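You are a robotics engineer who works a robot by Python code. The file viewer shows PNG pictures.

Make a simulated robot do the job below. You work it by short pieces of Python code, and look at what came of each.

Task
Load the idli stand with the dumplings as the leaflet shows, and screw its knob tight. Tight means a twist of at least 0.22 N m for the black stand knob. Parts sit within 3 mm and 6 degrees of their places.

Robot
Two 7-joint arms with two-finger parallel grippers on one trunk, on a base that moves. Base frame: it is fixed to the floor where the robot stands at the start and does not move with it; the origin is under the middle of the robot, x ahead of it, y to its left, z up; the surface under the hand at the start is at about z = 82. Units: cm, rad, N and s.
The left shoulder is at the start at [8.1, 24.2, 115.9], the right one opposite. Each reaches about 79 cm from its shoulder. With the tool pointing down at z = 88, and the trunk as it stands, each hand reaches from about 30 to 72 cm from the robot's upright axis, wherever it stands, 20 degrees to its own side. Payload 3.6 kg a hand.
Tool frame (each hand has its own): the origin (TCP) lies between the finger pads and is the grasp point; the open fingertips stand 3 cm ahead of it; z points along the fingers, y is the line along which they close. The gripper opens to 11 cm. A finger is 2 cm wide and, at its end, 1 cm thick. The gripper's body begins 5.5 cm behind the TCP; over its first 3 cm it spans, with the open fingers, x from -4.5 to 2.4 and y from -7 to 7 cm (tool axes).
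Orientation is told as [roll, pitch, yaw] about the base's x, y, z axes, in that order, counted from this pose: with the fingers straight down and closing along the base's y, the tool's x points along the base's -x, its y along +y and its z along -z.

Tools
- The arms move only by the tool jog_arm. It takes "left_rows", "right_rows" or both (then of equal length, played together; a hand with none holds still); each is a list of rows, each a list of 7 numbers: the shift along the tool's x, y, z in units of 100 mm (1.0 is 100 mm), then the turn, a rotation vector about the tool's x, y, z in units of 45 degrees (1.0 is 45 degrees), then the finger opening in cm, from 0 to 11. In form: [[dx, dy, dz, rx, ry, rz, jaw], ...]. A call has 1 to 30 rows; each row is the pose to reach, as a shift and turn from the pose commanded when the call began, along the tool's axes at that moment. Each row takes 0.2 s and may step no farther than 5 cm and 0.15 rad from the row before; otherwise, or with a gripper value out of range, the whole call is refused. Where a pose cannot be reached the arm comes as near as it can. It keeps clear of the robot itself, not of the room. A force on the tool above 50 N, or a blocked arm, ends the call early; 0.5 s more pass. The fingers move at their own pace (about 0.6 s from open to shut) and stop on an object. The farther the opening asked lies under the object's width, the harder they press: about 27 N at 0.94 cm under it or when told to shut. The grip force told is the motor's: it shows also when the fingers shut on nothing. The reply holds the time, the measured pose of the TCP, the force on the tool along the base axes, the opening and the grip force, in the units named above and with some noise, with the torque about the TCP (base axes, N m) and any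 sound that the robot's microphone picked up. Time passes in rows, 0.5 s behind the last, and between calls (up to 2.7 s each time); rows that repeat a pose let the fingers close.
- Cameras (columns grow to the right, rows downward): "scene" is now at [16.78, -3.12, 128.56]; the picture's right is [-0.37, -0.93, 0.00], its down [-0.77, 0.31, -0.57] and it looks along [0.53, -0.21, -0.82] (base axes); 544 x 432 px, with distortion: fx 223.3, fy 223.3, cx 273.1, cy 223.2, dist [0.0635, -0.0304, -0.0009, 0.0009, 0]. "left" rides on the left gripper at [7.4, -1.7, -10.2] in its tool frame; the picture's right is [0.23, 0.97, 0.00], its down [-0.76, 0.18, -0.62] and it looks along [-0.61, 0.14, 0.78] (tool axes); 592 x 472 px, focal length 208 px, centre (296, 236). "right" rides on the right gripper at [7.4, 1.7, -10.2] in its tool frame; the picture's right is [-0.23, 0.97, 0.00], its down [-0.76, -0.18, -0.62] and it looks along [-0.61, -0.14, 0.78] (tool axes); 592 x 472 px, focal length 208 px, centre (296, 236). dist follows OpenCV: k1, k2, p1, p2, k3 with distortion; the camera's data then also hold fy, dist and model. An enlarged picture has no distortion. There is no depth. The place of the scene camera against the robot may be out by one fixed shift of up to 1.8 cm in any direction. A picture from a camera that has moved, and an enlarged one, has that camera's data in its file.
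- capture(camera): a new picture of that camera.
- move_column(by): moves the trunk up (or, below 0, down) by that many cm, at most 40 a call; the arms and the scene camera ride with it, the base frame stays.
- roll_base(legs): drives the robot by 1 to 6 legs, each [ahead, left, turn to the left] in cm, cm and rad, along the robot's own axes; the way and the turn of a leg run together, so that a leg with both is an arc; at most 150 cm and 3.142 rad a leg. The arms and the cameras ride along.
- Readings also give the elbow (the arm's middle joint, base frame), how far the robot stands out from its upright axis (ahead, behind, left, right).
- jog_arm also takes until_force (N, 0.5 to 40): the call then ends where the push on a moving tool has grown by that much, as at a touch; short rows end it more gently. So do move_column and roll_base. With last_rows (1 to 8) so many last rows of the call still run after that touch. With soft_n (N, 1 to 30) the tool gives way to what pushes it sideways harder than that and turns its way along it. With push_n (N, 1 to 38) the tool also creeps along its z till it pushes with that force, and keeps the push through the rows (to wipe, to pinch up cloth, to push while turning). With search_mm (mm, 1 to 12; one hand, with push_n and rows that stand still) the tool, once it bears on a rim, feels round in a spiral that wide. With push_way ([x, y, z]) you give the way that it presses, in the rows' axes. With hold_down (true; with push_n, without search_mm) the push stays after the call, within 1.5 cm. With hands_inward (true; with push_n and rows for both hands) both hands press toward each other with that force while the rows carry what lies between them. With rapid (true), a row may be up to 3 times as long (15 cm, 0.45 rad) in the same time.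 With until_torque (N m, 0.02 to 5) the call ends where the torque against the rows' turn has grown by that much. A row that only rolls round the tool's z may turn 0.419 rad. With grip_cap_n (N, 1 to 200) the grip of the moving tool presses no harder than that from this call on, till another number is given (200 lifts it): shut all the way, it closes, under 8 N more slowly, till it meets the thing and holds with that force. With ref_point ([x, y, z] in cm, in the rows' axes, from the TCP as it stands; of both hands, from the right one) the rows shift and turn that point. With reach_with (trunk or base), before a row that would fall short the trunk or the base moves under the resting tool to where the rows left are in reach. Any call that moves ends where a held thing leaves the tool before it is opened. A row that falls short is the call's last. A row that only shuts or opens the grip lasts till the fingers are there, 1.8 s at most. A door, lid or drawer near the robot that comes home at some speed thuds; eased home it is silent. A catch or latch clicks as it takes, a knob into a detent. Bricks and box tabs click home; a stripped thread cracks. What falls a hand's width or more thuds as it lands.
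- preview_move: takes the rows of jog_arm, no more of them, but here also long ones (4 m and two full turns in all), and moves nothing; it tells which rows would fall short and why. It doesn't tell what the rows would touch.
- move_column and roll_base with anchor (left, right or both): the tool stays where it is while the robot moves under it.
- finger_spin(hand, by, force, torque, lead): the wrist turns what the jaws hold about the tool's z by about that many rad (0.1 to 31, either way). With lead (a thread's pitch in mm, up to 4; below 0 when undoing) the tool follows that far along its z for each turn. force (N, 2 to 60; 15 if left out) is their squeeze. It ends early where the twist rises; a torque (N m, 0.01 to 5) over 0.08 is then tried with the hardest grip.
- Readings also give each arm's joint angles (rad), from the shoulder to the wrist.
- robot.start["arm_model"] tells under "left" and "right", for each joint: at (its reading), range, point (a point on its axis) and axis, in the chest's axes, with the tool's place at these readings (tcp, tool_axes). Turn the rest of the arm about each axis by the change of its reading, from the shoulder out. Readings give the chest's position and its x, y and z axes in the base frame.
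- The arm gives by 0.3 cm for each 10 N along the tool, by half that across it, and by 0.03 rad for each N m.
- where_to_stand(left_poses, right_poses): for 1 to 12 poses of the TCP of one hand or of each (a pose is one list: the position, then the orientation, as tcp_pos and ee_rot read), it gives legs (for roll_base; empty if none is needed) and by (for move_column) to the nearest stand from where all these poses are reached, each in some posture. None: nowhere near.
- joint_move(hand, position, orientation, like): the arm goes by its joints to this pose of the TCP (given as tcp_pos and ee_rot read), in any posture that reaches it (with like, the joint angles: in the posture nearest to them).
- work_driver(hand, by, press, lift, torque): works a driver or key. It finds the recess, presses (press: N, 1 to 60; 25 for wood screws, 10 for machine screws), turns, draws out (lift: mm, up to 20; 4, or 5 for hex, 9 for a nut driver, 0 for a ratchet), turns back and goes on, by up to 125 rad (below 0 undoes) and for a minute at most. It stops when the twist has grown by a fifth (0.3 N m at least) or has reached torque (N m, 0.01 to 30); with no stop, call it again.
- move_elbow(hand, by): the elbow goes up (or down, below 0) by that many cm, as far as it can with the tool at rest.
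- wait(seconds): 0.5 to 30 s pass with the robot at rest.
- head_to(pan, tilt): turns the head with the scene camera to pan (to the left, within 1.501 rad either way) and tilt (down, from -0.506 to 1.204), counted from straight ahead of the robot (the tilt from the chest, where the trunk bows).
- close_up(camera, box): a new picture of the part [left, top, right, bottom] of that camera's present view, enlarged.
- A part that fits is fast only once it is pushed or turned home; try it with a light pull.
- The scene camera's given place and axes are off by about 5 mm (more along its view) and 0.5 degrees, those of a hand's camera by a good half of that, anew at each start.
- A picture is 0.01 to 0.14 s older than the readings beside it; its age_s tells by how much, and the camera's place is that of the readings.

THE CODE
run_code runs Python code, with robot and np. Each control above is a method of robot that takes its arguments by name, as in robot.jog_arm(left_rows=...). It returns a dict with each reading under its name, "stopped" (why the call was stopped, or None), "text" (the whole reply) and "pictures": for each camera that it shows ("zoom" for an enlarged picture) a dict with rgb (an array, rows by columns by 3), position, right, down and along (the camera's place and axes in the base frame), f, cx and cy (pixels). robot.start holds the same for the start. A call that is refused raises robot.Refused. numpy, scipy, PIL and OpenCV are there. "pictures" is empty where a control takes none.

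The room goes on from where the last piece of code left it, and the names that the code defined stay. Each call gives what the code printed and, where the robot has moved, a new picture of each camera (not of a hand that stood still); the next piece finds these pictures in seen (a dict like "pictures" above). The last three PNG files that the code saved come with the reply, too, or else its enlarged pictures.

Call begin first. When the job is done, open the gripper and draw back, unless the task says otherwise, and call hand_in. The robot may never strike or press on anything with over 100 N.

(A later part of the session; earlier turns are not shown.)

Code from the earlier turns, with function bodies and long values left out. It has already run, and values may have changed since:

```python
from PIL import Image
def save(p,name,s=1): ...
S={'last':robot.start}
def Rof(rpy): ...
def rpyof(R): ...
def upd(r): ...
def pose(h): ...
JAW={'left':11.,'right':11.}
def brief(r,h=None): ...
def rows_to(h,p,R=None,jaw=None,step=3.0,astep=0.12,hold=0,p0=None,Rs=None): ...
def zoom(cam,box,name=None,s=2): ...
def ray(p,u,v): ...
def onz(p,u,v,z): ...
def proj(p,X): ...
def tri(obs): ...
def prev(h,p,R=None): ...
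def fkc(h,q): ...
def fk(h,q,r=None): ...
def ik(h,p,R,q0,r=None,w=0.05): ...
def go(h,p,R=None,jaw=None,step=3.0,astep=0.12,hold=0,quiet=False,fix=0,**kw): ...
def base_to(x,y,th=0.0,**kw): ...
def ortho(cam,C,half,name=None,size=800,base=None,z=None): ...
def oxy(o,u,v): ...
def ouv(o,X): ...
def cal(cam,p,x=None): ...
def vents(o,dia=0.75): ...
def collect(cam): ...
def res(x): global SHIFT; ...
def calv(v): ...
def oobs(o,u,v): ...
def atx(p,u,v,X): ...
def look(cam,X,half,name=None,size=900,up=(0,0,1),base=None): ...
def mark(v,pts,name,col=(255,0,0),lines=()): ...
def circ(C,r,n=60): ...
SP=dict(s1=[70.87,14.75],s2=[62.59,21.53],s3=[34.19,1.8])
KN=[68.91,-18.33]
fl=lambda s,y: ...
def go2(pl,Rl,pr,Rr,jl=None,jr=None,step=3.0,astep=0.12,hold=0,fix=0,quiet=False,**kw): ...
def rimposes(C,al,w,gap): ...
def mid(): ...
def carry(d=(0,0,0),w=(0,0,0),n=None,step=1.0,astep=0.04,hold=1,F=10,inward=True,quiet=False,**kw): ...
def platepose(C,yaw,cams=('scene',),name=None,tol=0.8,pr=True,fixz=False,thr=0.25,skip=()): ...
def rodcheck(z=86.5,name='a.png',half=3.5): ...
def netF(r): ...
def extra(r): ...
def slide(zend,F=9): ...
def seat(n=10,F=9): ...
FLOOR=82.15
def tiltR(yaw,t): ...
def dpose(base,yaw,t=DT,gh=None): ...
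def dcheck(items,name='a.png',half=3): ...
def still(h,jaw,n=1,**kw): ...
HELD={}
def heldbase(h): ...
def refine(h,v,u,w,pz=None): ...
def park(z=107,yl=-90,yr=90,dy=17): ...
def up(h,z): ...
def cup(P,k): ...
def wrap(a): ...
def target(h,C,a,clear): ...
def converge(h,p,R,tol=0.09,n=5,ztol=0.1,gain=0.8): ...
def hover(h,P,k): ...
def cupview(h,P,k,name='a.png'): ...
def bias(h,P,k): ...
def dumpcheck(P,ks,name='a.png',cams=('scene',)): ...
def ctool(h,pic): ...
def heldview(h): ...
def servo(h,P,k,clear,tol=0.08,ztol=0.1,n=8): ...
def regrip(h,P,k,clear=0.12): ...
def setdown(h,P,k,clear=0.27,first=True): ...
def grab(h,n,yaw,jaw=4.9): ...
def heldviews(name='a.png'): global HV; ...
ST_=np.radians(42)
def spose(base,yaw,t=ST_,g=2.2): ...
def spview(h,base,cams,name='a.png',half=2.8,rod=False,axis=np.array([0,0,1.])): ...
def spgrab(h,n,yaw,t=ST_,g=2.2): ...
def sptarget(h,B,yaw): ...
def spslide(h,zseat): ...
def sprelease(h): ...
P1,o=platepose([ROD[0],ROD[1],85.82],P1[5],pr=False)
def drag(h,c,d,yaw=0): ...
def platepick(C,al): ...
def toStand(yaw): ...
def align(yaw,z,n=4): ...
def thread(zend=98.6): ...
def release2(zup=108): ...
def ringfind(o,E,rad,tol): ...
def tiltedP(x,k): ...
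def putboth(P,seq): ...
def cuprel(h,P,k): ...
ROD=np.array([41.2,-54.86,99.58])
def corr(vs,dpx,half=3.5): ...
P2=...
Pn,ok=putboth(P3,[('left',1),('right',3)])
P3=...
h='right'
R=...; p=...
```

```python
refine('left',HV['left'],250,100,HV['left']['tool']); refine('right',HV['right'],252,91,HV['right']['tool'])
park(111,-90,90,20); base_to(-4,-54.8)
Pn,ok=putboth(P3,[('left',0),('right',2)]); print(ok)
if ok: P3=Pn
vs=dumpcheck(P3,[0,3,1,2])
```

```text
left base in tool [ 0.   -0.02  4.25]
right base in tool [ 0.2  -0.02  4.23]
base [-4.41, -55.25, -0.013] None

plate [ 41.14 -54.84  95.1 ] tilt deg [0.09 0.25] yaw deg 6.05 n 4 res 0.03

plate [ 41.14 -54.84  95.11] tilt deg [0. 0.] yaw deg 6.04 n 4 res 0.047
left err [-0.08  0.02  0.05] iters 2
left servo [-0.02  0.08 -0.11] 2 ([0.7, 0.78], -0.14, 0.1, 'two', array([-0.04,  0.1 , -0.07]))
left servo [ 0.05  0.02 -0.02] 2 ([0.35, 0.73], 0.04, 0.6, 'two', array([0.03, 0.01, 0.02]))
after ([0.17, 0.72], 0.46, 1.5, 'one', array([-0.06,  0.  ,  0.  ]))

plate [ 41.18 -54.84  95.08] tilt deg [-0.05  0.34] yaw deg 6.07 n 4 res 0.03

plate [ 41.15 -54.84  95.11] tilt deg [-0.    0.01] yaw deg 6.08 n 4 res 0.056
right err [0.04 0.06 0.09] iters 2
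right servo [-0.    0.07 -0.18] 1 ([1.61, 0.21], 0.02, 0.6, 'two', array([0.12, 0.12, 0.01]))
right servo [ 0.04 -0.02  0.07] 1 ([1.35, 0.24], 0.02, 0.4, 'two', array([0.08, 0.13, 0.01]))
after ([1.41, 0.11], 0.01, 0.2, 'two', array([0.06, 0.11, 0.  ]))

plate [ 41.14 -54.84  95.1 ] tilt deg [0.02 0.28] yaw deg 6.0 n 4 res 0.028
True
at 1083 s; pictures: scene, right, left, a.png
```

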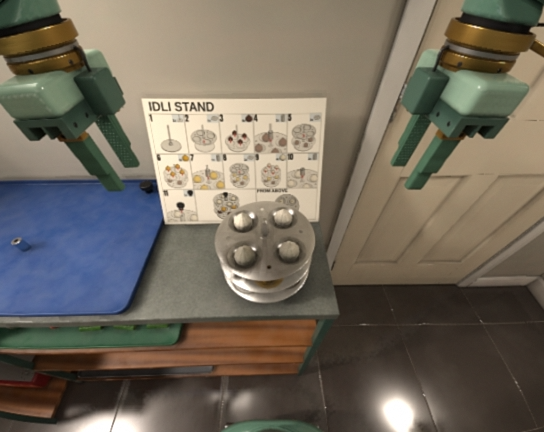

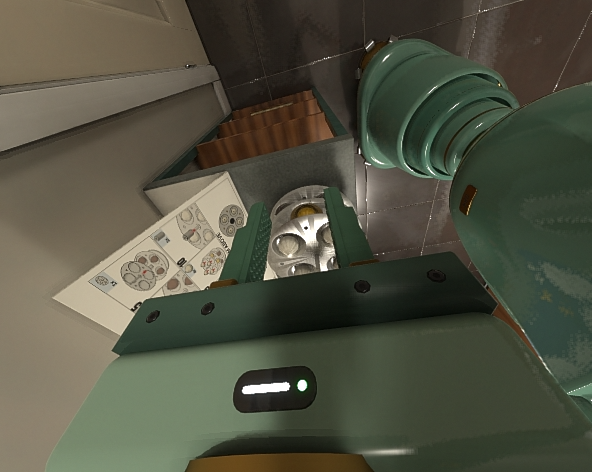

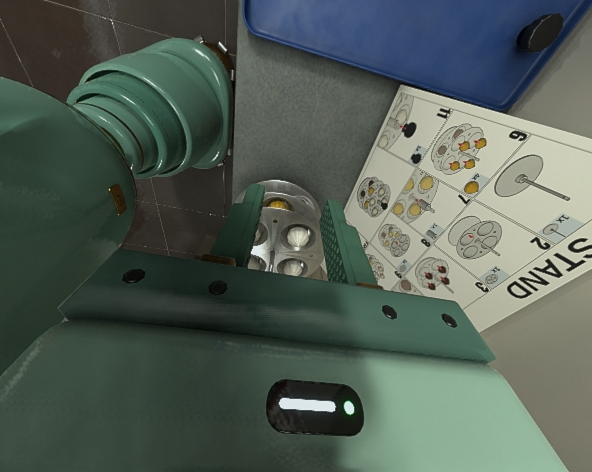

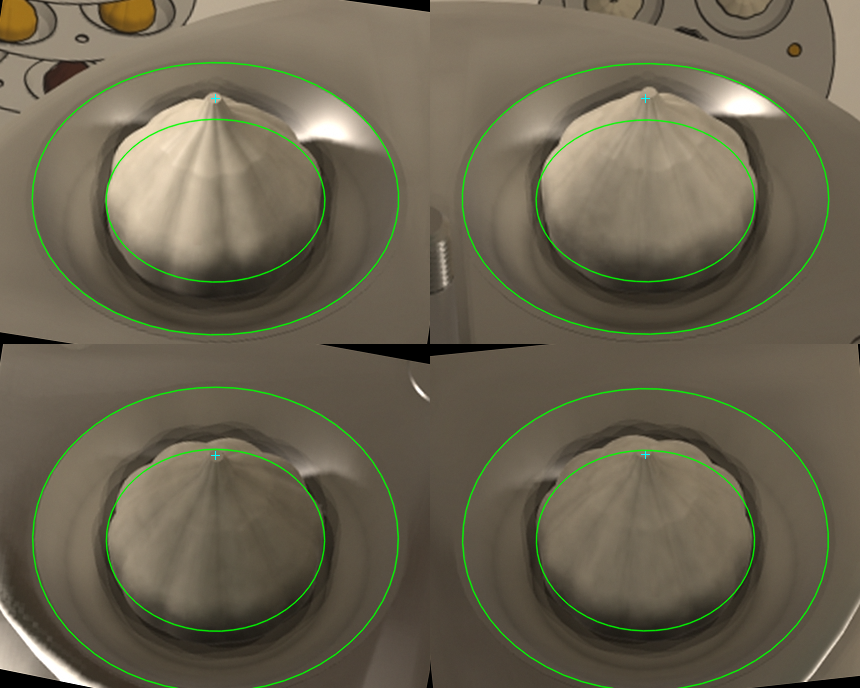

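```python
base_to(1.5,-6); go('left',[42,22,108],pose('left')[1],quiet=True)
h='right'; R=tiltR(0,np.radians(25)); G=np.r_[KN,84.75]; p=G-R@np.array([0,0,2.1])
go(h,[52,-16,104],R,jaw=5.2,quiet=True); go(h,p+[0,0,4],R,quiet=True); converge(h,p+[0,0,4],R,tol=.12,ztol=.3)
v=look(h,G,3,size=500); mark(v,[np.r_[KN,85.39]],'a.png',lines=[circ(np.r_[KN,85.39],1.8),circ(np.r_[KN,FLOOR],1.0)])
```

```text
base [0.95, -5.22, 0.004] None
right err [0.06 0.09 0.03] iters 1
at 1094 s; pictures: scene, right, left, a.png
```

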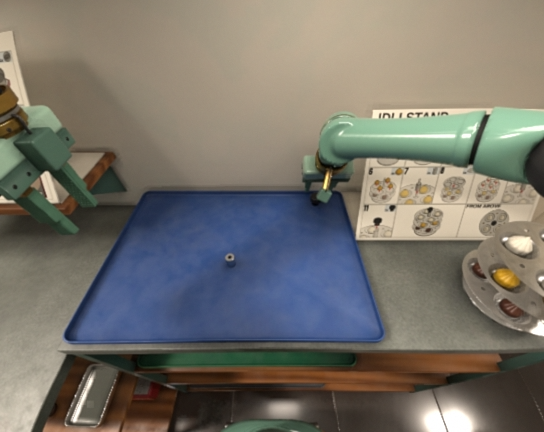

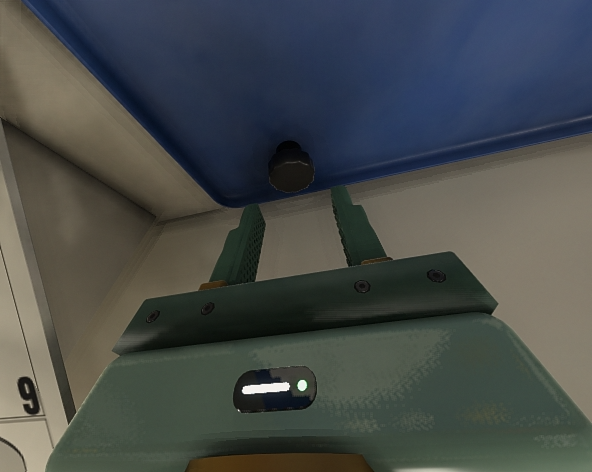

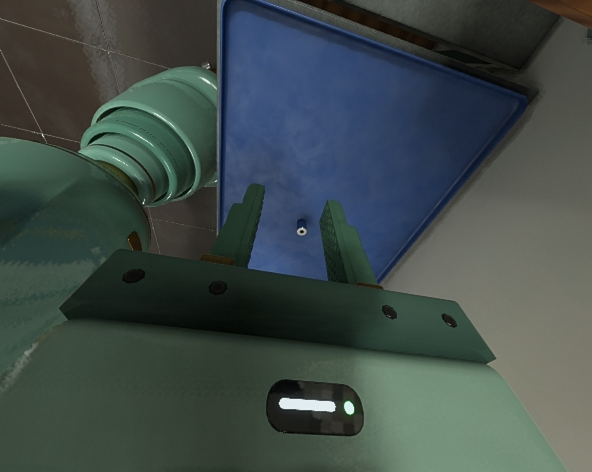

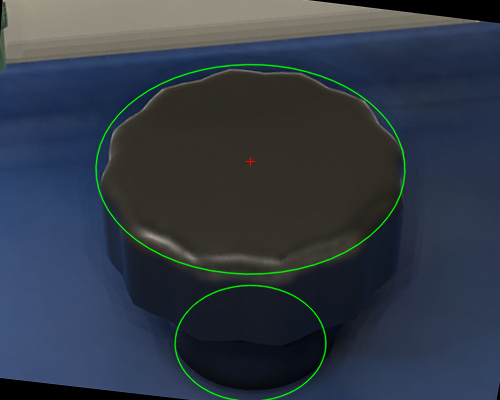

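```python
r=go(h,p,R,step=.8,until_force=4,quiet=True)
if not r['stopped']:
    converge(h,p,R,tol=.12,ztol=.15,n=3)
    still(h,0,1,grip_cap_n=12); r=still(h,0,3); brief(r,h)
    pp,RR=pose(h); HELD[h]=dict(b=RR.T@(np.r_[KN,FLOOR]-pp))
    go(h,pp+[0,0,3],RR,step=.6,quiet=True); d=np.array([50,-14])-KN
    go(h,pp+[d[0],d[1],3],RR,step=2,quiet=True); go(h,pp+[d[0],d[1],.5],RR,step=.5,hold=1,quiet=True)
    for i in range(8):
        pp,RR=pose(h); r=go(h,pp+[0,0,-.12],RR,hold=4,quiet=True)
        if r[h+'_mean force'][2]>0.8: break
    print(heldbase(h),r[h+'_mean force']); KN=list(heldbase(h)[:2])
    still(h,4.2,2); still(h,5.2,2); pp,RR=pose(h); go(h,pp+[0,0,4],RR,step=.6,quiet=True)
    R=Rof([0,0,np.radians(60)]); p=np.r_[KN,83.95+3]; go(h,p+[0,0,3],R,quiet=True); converge(h,p+[0,0,3],R,tol=.1,ztol=.3)
    ok1=ortho(h,np.r_[KN,85.39],2.6,size=400); ok2=ortho('scene',np.r_[KN,85.39],2.6,size=400)
    Image.fromarray(np.hstack([mark(o,[np.r_[KN,85.39]],None,lines=[circ(np.r_[KN,85.39],1.75)]) for o in (ok1,ok2)])).save('a.png')
```

```text
right err [-0.05  0.    0.  ] iters 2
right t 1099.7 pos [68.05, -18.34, 86.68] rot [0.0, -0.433, -0.007] F [0.9, -0.4, -0.1] T [0.03, -0.02, 0.02] w 3.45 gf 10.5 stop None
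[ 50.23 -14.    82.11] [-0.17, -0.08, 3.7]
right err [-0.02  0.06  0.15] iters 1
at 1115 s; pictures: scene, right, a.png
```

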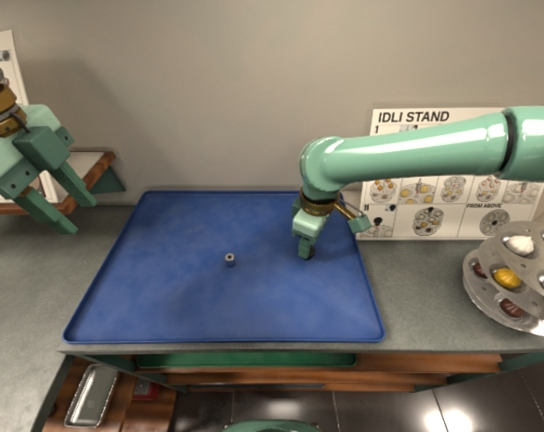

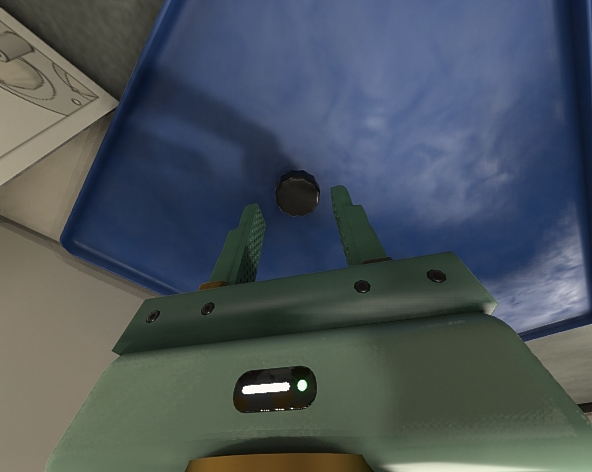

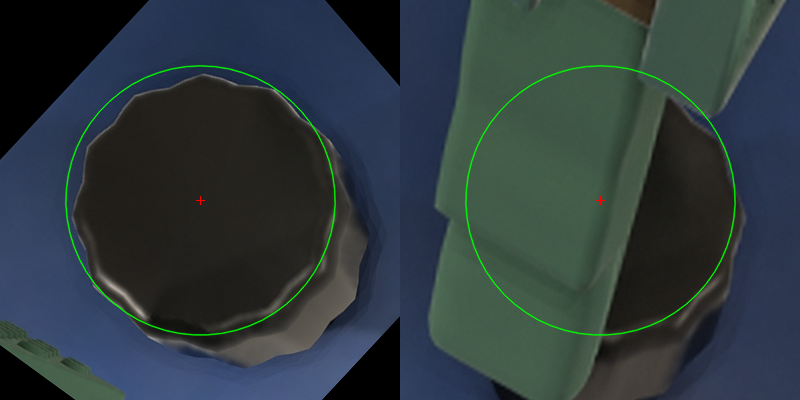

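```python
KN=[50.11,-14.11]
def roll(h,ang,jaw=None,step=.3,**kw):
    n=int(np.ceil(abs(ang)/step)); j=JAW[h] if jaw is None else jaw
    r=upd(robot.jog_arm(**{h+'_rows':[[0,0,0,0,0,float(ang*(i+1)/n/(np.pi/4)),j] for i in range(n)]},**kw)); extra(r); return r
R=Rof([0,0,np.radians(106.7)]); p=np.r_[KN,83.95+3]
go(h,p+[0,0,2],R,quiet=True); go(h,p,R,step=.5,until_force=4,quiet=True); converge(h,p,R,tol=.08,ztol=.12)
still(h,3.2,2,grip_cap_n=5); r=still(h,3.2,3); brief(r,h); still(h,4.6,3)
r=roll(h,np.pi/2); brief(r,h)
still(h,0,1,grip_cap_n=12); r=still(h,0,3); brief(r,h)
pp,RR=pose(h); pc,Rc=ctool(h,robot.capture(camera=h)['pictures'][h]); zt=(pp[2]+pc[2])/2
HELD[h]=dict(b=np.array([0,0,zt-FLOOR])); print(HELD[h])
go(h,pp+[0,0,3],RR,step=.6,quiet=True); go(h,pp+[0,0,16],RR,quiet=True)
b=robot.capture(camera=h)['pictures'][h]; pc,Rc=ctool(h,b); T=pc+Rc@(HELD[h]['b']-[0,0,3.24])
ok1=ortho(h,T,2.6,size=400,base=b); v=look('scene',T-[0,0,1.3],3,size=500); B=heldbase(h)
Image.fromarray(np.hstack([mark(ok1,[T],None,lines=[circ(T,1.76)]),mark(v,[B+[0,0,3.24]],None,lines=[circ(B+[0,0,3.24],1.76),circ(B,.95)])])).save('a.png')
```

```text
right err [0.05 0.01 0.01] iters 4
right t 1123.7 pos [50.21, -14.11, 86.97] rot [-0.001, 0.003, 1.856] F [0.3, 0.2, 0.5] T [0.01, 0.03, 0.03] w 3.52 gf 4.9 stop None
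right t 1126.3 pos [50.06, -14.14, 86.83] rot [-0.003, -0.001, 0.288] F [0.9, -0.9, -0.6] T [0.0, 0.02, 0.01] w 4.6 gf 0.1 stop None
right t 1128.2 pos [50.06, -14.11, 86.84] rot [-0.003, -0.006, 0.285] F [0.2, -0.1, 0.8] T [0.03, -0.01, 0.01] w 3.47 gf 10.8 stop None
{'b': array([0.  , 0.  , 4.63])}
at 1131 s; pictures: scene, right, a.png
```

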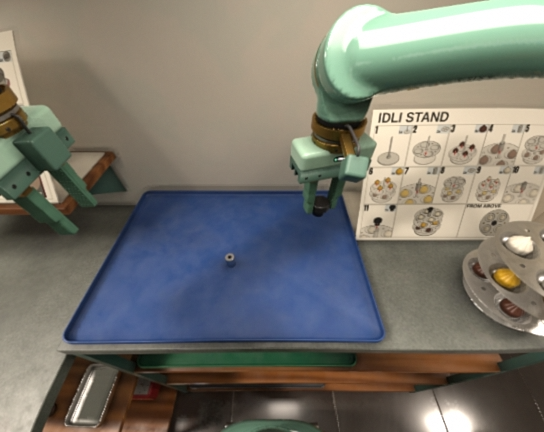

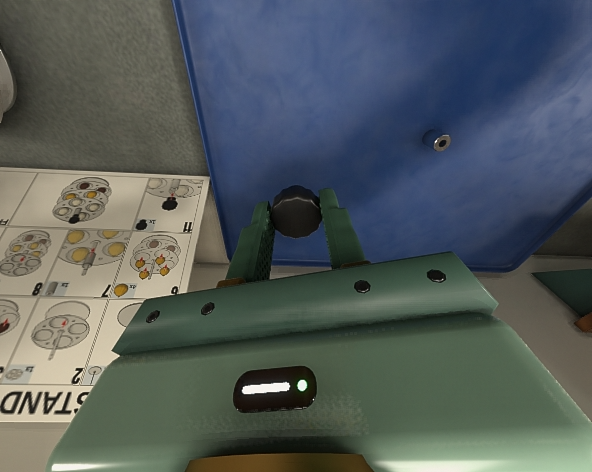

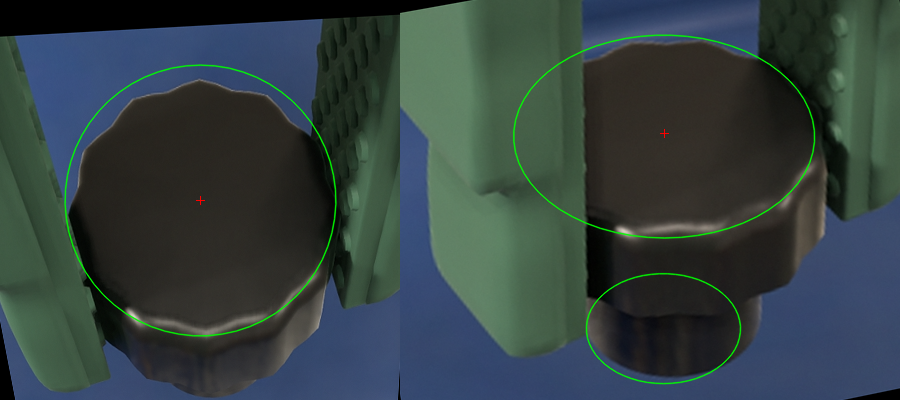

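```python
go('right',[48,-16,103],Rof([0,0,0]),quiet=True)
go('left',[48,0,101],tiltR(np.radians(-90),np.radians(50)),jaw=11,quiet=True); upd(robot.wait(seconds=.6))
B=heldbase('right'); j0=S['last']['right_joint angles']; va=look('left',B+[0,0,1.6],3.2,size=520); ia=mark(va,[B],None)
r=roll('right',-np.pi); upd(robot.wait(seconds=.6)); print(j0,S['last']['right_joint angles'],B,heldbase('right'))
vb=look('left',B+[0,0,1.6],3.2,size=520); ib=mark(vb,[B],None)
Image.fromarray(np.clip(np.hstack([ia,ib])*1.6,0,255).astype(np.uint8)).save('a.png')
```

```text
[2.225, 0.466, -2.004, 1.817, 2.403, -1.532, 1.651] [1.721, 0.518, -1.37, 1.819, 2.372, -2.194, -1.063] [ 48.26 -15.97  98.44] [ 48.16 -15.97  98.55]
at 1138 s; pictures: scene, right, left, a.png
```

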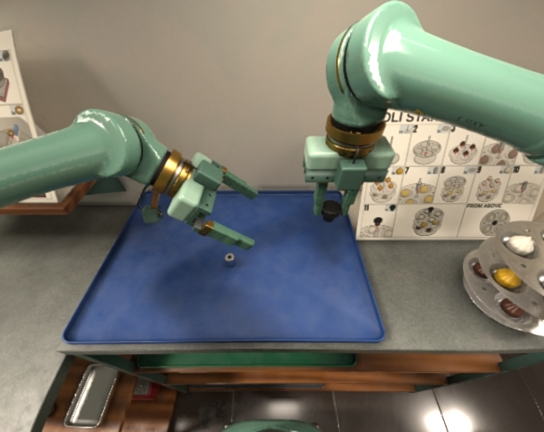

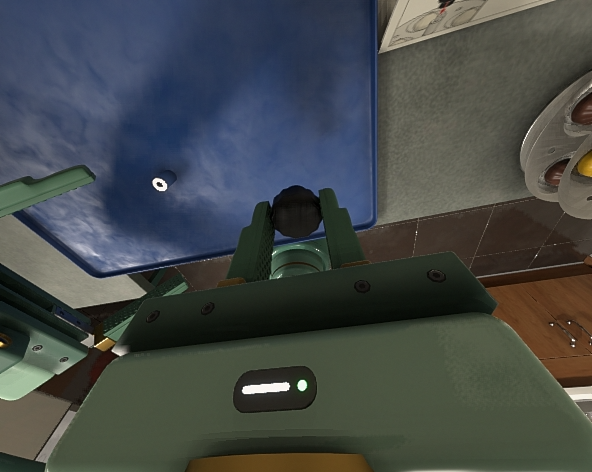

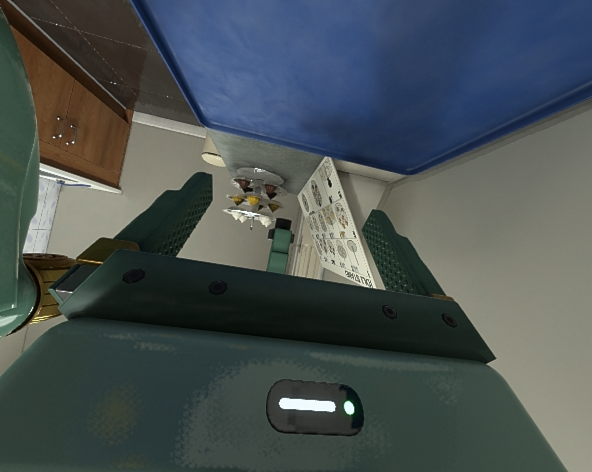

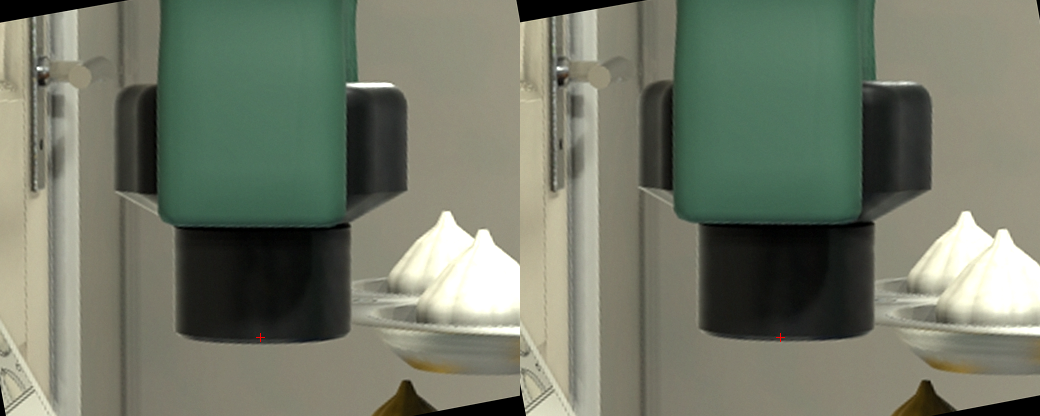

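```python
go('right',[45,-26,111],Rof([0,0,np.pi/2]),quiet=True)
p,R=spose(SP['s3']+[FLOOR],-90)
go('left',p+[0,0,9],R,jaw=3.8,quiet=True); go('left',p+[0,0,4.5],R,quiet=True); converge('left',p+[0,0,4.5],R,tol=.12,ztol=.3)
vs=spview('left',SP['s3']+[FLOOR],('left','scene'))
```

```text
left err [ 0.07  0.06 -0.1 ] iters 3
at 1146 s; pictures: scene, right, left, a.png
```

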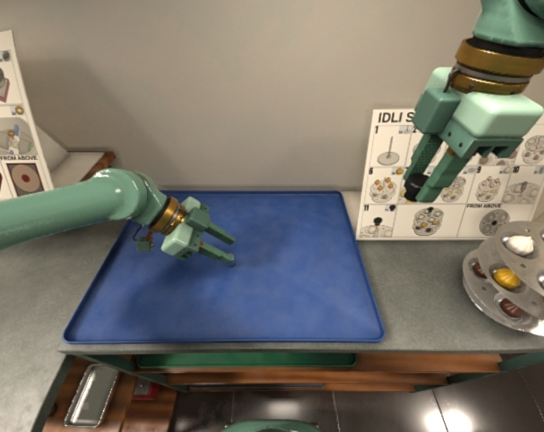

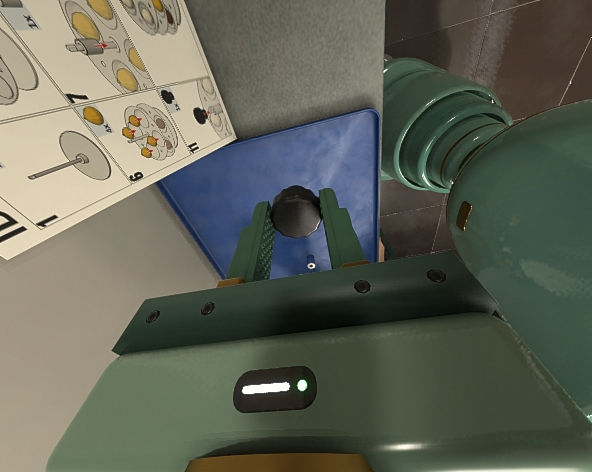

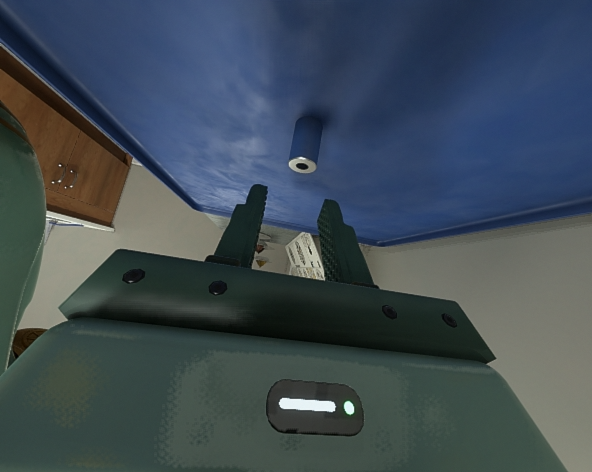

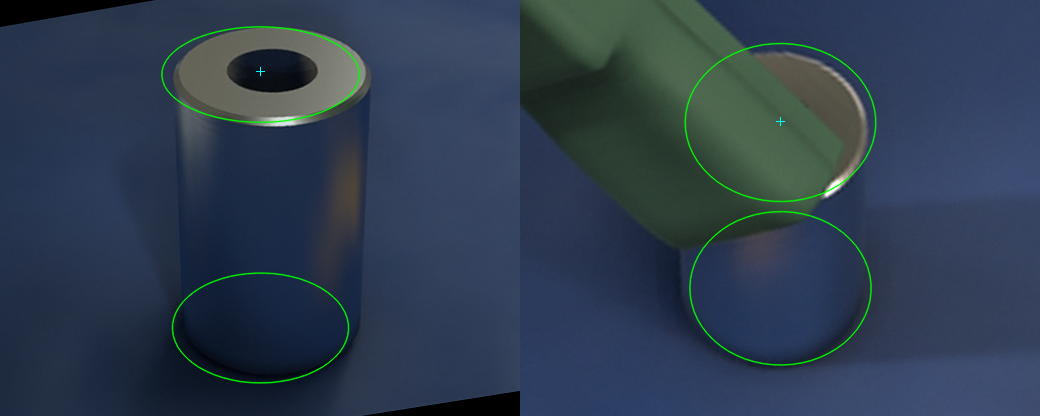

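```python
SP['s3']=[SP['s3'][0]-.1,SP['s3'][1]+.06]
if spgrab('left','s3',-90):
    go('left',[47,10,111],tiltR(np.radians(-84),ST_),quiet=True)
    base_to(-4,-51)
    p,R=sptarget('left',ROD+[0,0,0.6],-84)
    go('left',p+[0,2,4],R,quiet=True); go('left',p,R,step=1,quiet=True); converge('left',p,R)
    vs=spview('left',heldbase('left'),('left','scene'),rod=True,half=3.5)
```

```text
left t 1148.5 pos [47.76, 5.56, 85.79] rot [0.008, -0.734, -1.576] F [-0.2, -0.7, 0.0] T [0.04, 0.0, -0.01] w 3.86 gf 0.0 stop None
left err [-0.02  0.07  0.01] iters 1
left t 1151.3 pos [47.98, 5.29, 85.86] rot [0.004, -0.734, -1.574] F [-0.7, -0.6, 0.5] T [0.01, 0.01, -0.04] w 1.9 gf 11.0 stop None
{'b': array([1.46, 0.  , 3.63]), 'up': array([-0.67,  0.  , -0.74])}
base [-3.31, -53.05, 0.004] None
left err [-0.04 -0.05 -0.03] iters 4
at 1163 s; pictures: scene, right, left, a.png
```

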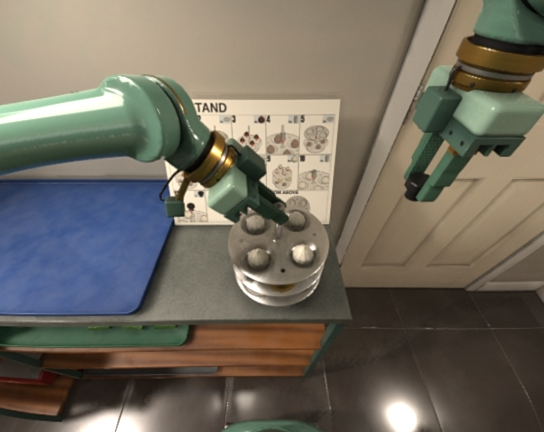

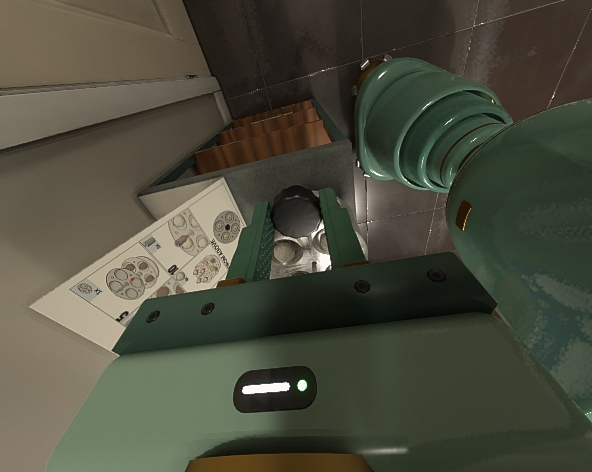

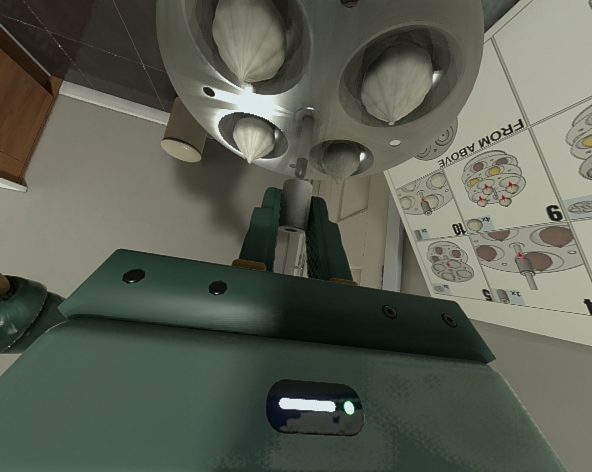

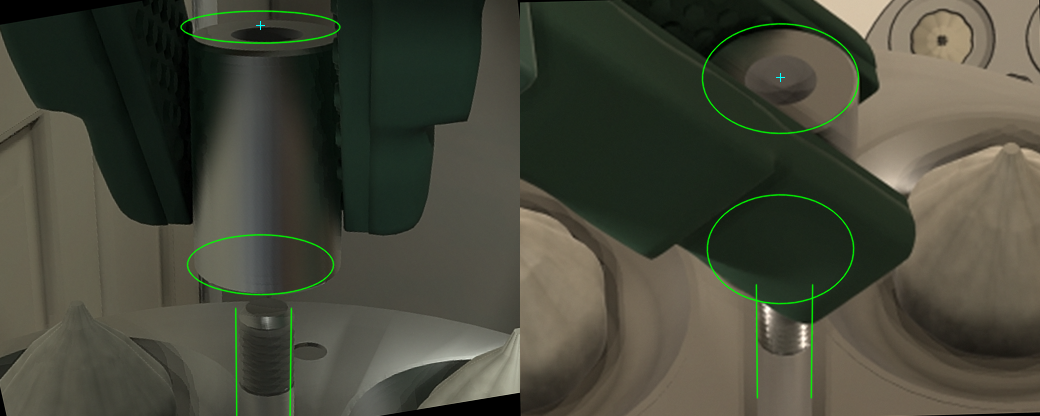

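```python
h='left'; pp,RR=pose(h); go(h,pp+[0,-.04,-.3],RR,step=.15,hold=3,quiet=True)
def stepdown(h,zend,dz=.2,lim=1.5):
    while heldbase(h)[2]>zend:
        F=np.array(S['last'].get(h+'_mean force',[0,0,0])); c=np.where(np.abs(F[:2])>.7,np.clip(F[:2]*0.03,-.05,.05),0)
        pp,RR=pose(h); r=go(h,pp+[c[0],c[1],-dz],RR,step=.1,hold=4,quiet=True); print(heldbase(h),r[h+'_mean force'])
        if r[h+'_mean force'][2]>lim: return False
    return True
ok=stepdown(h,97.7,.16)
vs=spview('left',heldbase('left'),('left','scene'),half=4)
```

```text
[ 41.25 -54.83  99.68] [-0.26, 0.12, -0.51]
[ 41.14 -54.87  99.46] [-0.06, -0.19, -0.15]
[ 41.25 -54.81  99.35] [0.1, -0.29, -0.13]
[ 41.19 -55.03  99.2 ] [-0.28, 0.02, -0.29]
[ 41.18 -54.97  99.  ] [0.09, 0.14, -0.36]
[ 41.21 -55.02  98.71] [0.01, 0.08, -0.32]
[ 41.21 -54.91  98.71] [-0.18, 0.41, -0.55]
[ 41.24 -54.84  98.6 ] [-0.25, -0.34, -0.34]
[ 41.22 -54.74  98.39] [-0.11, -0.28, -0.28]
[ 41.22 -54.79  98.35] [0.35, -0.14, 3.49]
at 1178 s; pictures: scene, left, a.png
```

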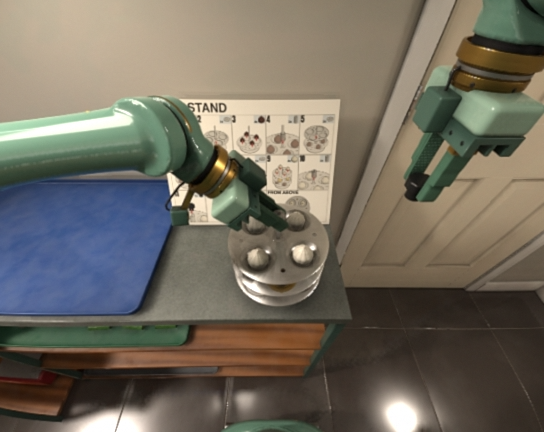

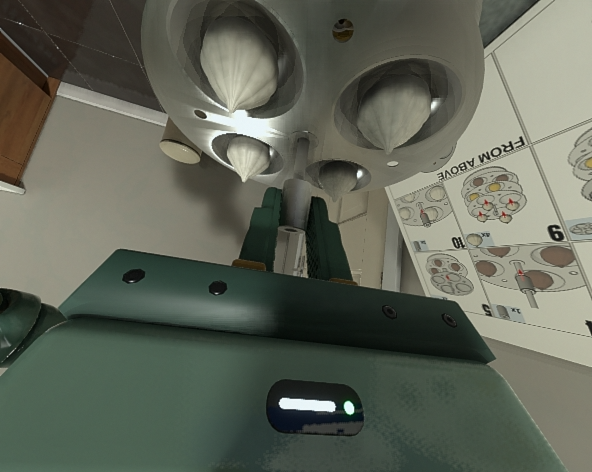

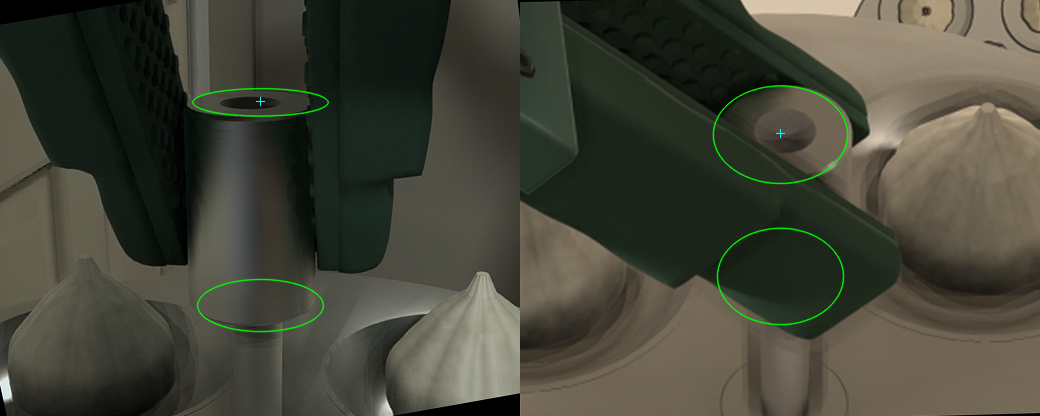

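```python
u=vs[0]['right']
for i in range(5):
    pp,RR=pose(h); r=go(h,pp+u*.04,RR,hold=4,quiet=True); print(heldbase(h),r['left_mean force'])
    if r['left_mean force'][2]<0.9: break
ok=r['left_mean force'][2]<0.9 and stepdown(h,97.7,.16)
if ok: ok=spslide(h,95.15); print(ok)
vs=spview('left',heldbase('left'),('left','scene'),half=4)
```

```text
[ 41.22 -54.78  98.34] [0.48, 0.03, 3.35]
[ 41.22 -54.78  98.34] [0.69, -0.03, 3.29]
[ 41.22 -54.77  98.18] [0.61, 0.67, -0.2]
[ 41.13 -54.92  98.02] [1.19, -0.06, 0.01]
[ 41.12 -54.84  97.89] [1.44, 0.21, 0.52]
[ 41.26 -54.86  97.57] [-0.01, -0.36, -0.05]
[ 41.15 -54.94  96.04] [0.98, 0.7, -0.22]
[ 41.14 -54.95  95.46] [-0.02, 0.32, -0.47]
[ 41.11 -54.94  95.41] [0.25, 0.17, -0.08]
[ 41.05 -54.84  95.35] [1.08, 0.13, 0.12]
[ 41.17 -55.    95.12] [0.19, 0.12, -0.33]
[ 41.14 -54.88  95.13] [-0.01, 0.23, -0.13]
[ 41.14 -54.87  95.1 ] [0.8, 0.46, 0.71]
[ 41.13 -54.87  95.11] [1.52, -0.22, 3.82]
True
at 1195 s; pictures: scene, left, a.png
```

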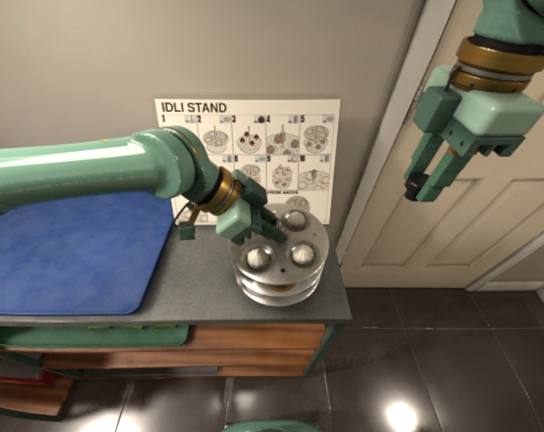

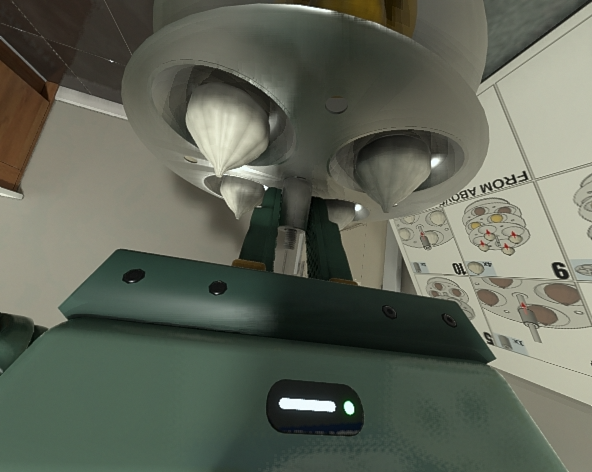

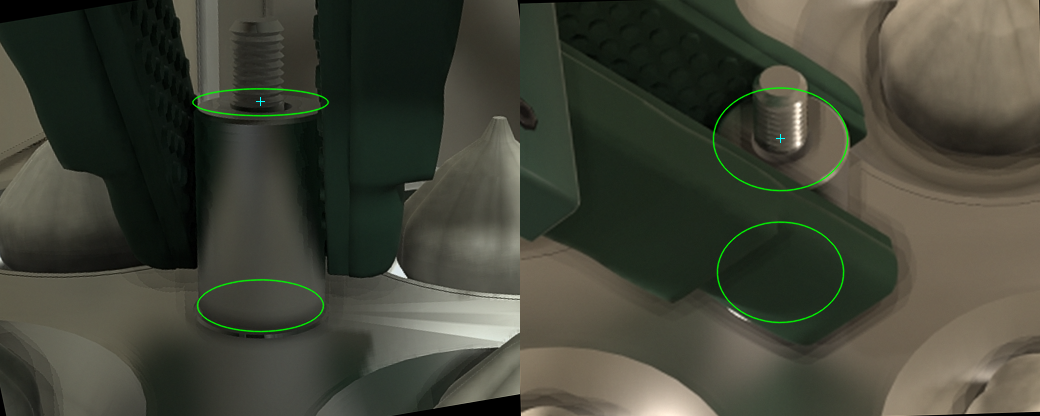

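```python
sprelease('left')
P3,o=platepose([ROD[0],ROD[1],95.11],P3[5],pr=False,thr=.12,fixz=True)
def sideview(h,z,yaw,name,dist=17,t=42):
    R=tiltR(np.radians(yaw),np.radians(t)); u=Rof([0,0,np.radians(yaw)])[:,0]
    p=np.r_[P3[:2]+dist*u[:2],z]
    if pose(h)[0][2]>z+5: go(h,p+[0,0,pose(h)[0][2]-z],R,jaw=11,quiet=True)
    r=go(h,p,R,jaw=11,quiet=True); upd(robot.wait(seconds=.6))
    v=look(h,np.r_[P3[:2],91],11.5,size=1100)
    pts=[];L=[]
    for P in (P1,P2,P3):
        P[:2]=P3[:2]
        for j in range(4):
            C,a=cup(P,j); pts.append(C+[0,0,2.27]); E=np.array([P[0]+7.01*np.cos(a+np.pi/4),P[1]+7.01*np.sin(a+np.pi/4),P[2]]); L.append(circ(E,.375,20))
    mark(v,pts,name,col=(0,255,255),lines=L); return v
vside=sideview('left',94,-84,'a.png')
```

```text
plate [ 41.15 -54.86  95.11] tilt deg [0. 0.] yaw deg 6.02 n 4 res 0.047
at 1203 s; pictures: scene, left, a.png
```

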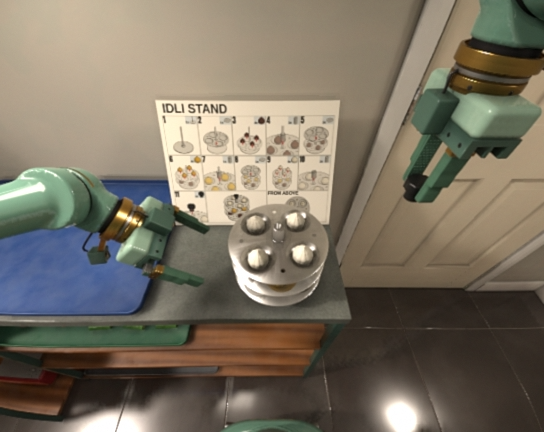

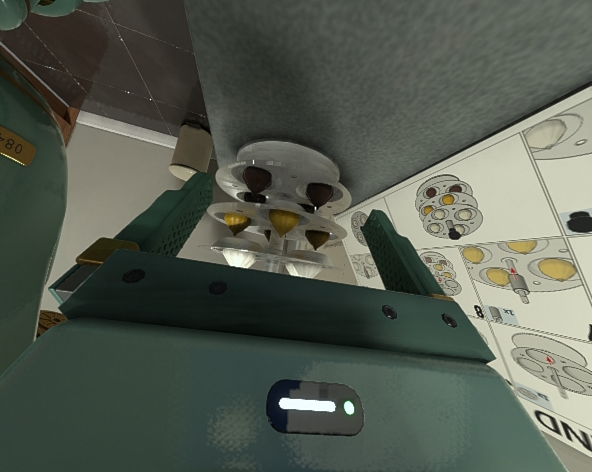

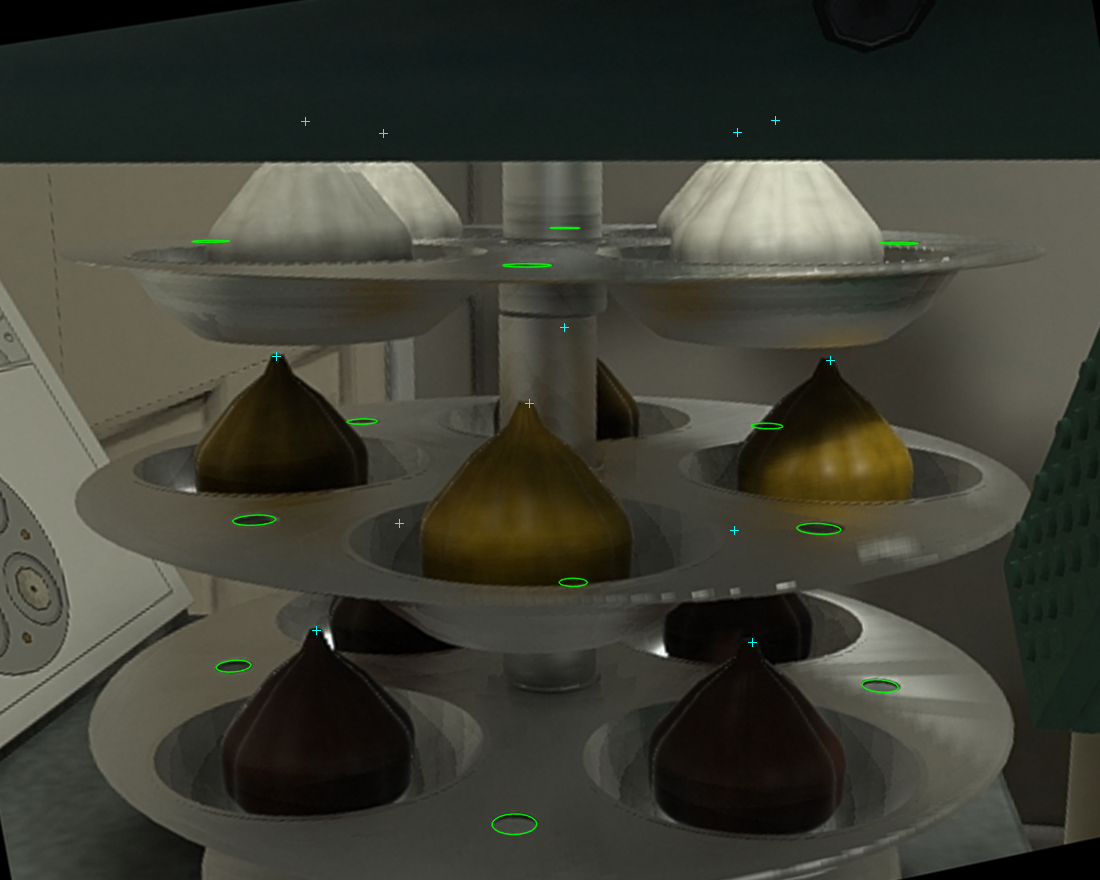

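```python
go('left',[41.5,-35,101],tiltR(np.radians(-90),np.radians(50)),quiet=True)
h='right'; R=Rof([0,0,np.radians(175)]); HELD[h]['b']=np.array([0,0,4.66]); p=ROD+[0,0,0.5]-R@HELD[h]['b']
go(h,[42,-70,111],R,quiet=True); go(h,p+[0,0,4],R,quiet=True); go(h,p,R,step=.6,quiet=True); converge(h,p,R,tol=.06)
def kview(name='a.png',z=99.8,half=2.6):
    vs=[look(c,[ROD[0],ROD[1],z],half,size=520) for c in ('left','scene')]
    Image.fromarray(np.clip(np.hstack([v['rgb'] for v in vs])*1.5,0,255).astype(np.uint8)).save(name); return vs
vs=kview(); brief(S['last'],h); print(S['last']['right_joint angles'])
```

```text
right err [-0.06 -0.06  0.03] iters 4
right t 1212.6 pos [41.26, -54.81, 104.71] rot [-0.003, 0.001, 3.051] F [0.3, 0.3, 0.0] T [0.02, -0.01, -0.04] w 3.47 gf 11.0 stop None
[1.792, 0.264, -1.41, 1.709, 2.398, -2.154, -0.848]
at 1213 s; pictures: scene, right, left, a.png
```

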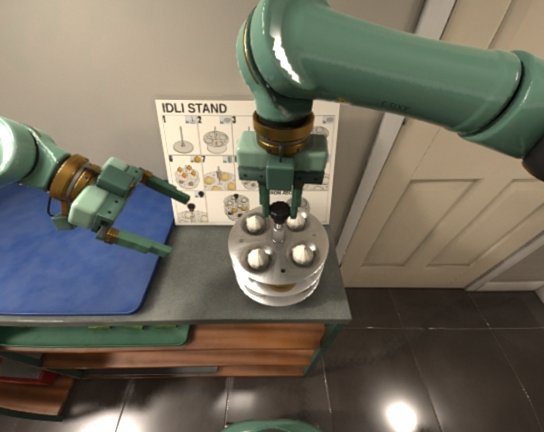

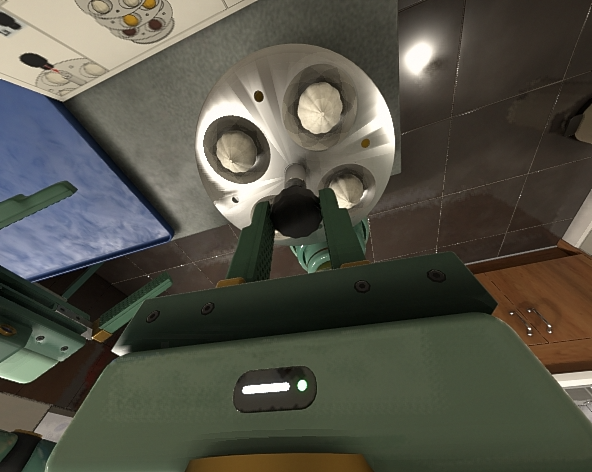

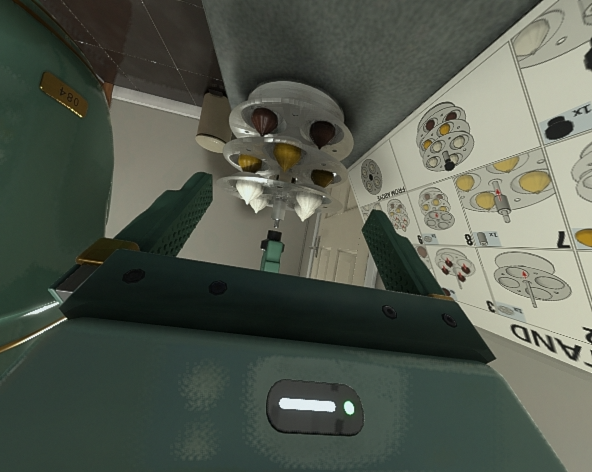

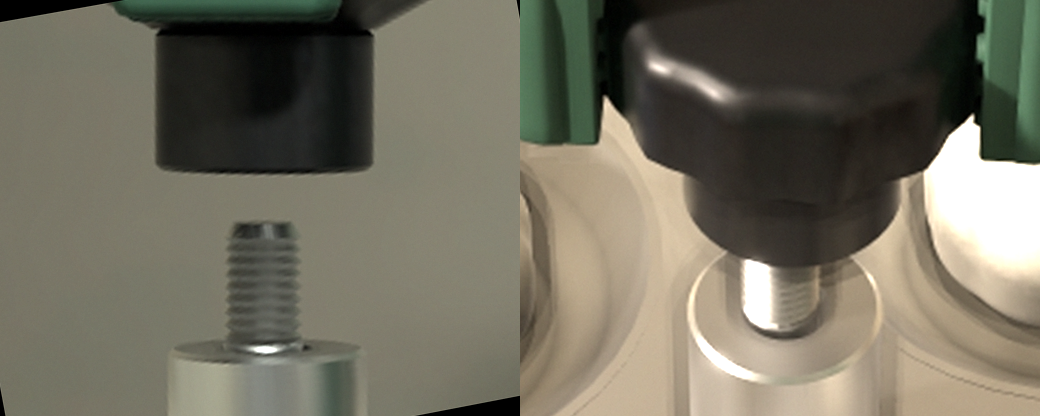

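```python
d=corr(vs,[-1.5,-11.5],half=2.6); pp,RR=pose(h); go(h,pp+d*.9+[0,0,-.25],RR,step=.15,hold=3,quiet=True)
vs=kview()
```

```text
at 1214 s; pictures: scene, a.png
```

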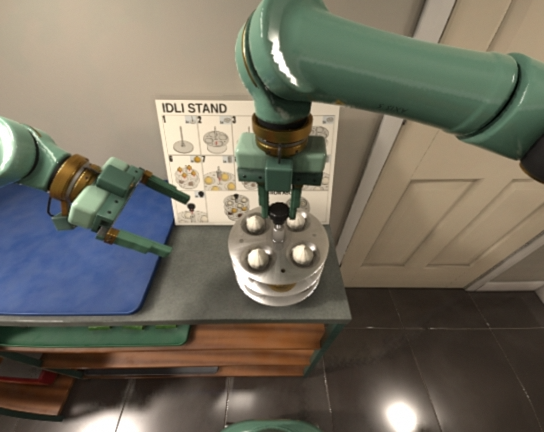

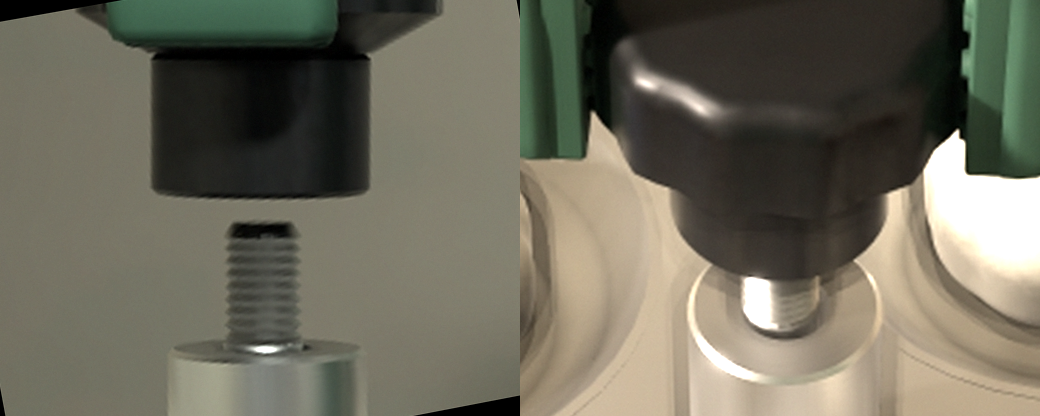

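```python
ok=stepdown(h,98.6,.1,lim=2.0); vs=kview()
```

```text
[ 41.34 -54.85  99.77] [0.12, -0.38, -0.03]
[ 41.3  -54.76  99.67] [-0.03, 0.06, -0.42]
[ 41.23 -54.8   99.55] [-0.04, -0.08, -0.49]
[ 41.29 -54.86  99.48] [0.1, 0.19, -0.45]
[ 41.3  -54.89  99.43] [-1.44, 1.22, 0.09]
[ 41.34 -54.69  99.19] [0.1, -0.06, -0.04]
[ 41.32 -54.82  99.24] [0.04, -0.02, -0.29]
[ 41.28 -54.73  99.27] [0.06, 0.25, 0.1]
[ 41.36 -54.73  99.08] [-0.61, -0.21, 0.16]
[ 41.25 -54.73  98.95] [0.11, -0.13, 0.07]
[ 41.26 -54.74  98.9 ] [-1.02, -0.82, -0.18]
[ 41.14 -54.76  98.74] [-1.55, -0.69, 1.62]
[ 41.14 -54.74  98.74] [0.57, -2.31, 3.99]
at 1229 s; pictures: scene, right, a.png
```

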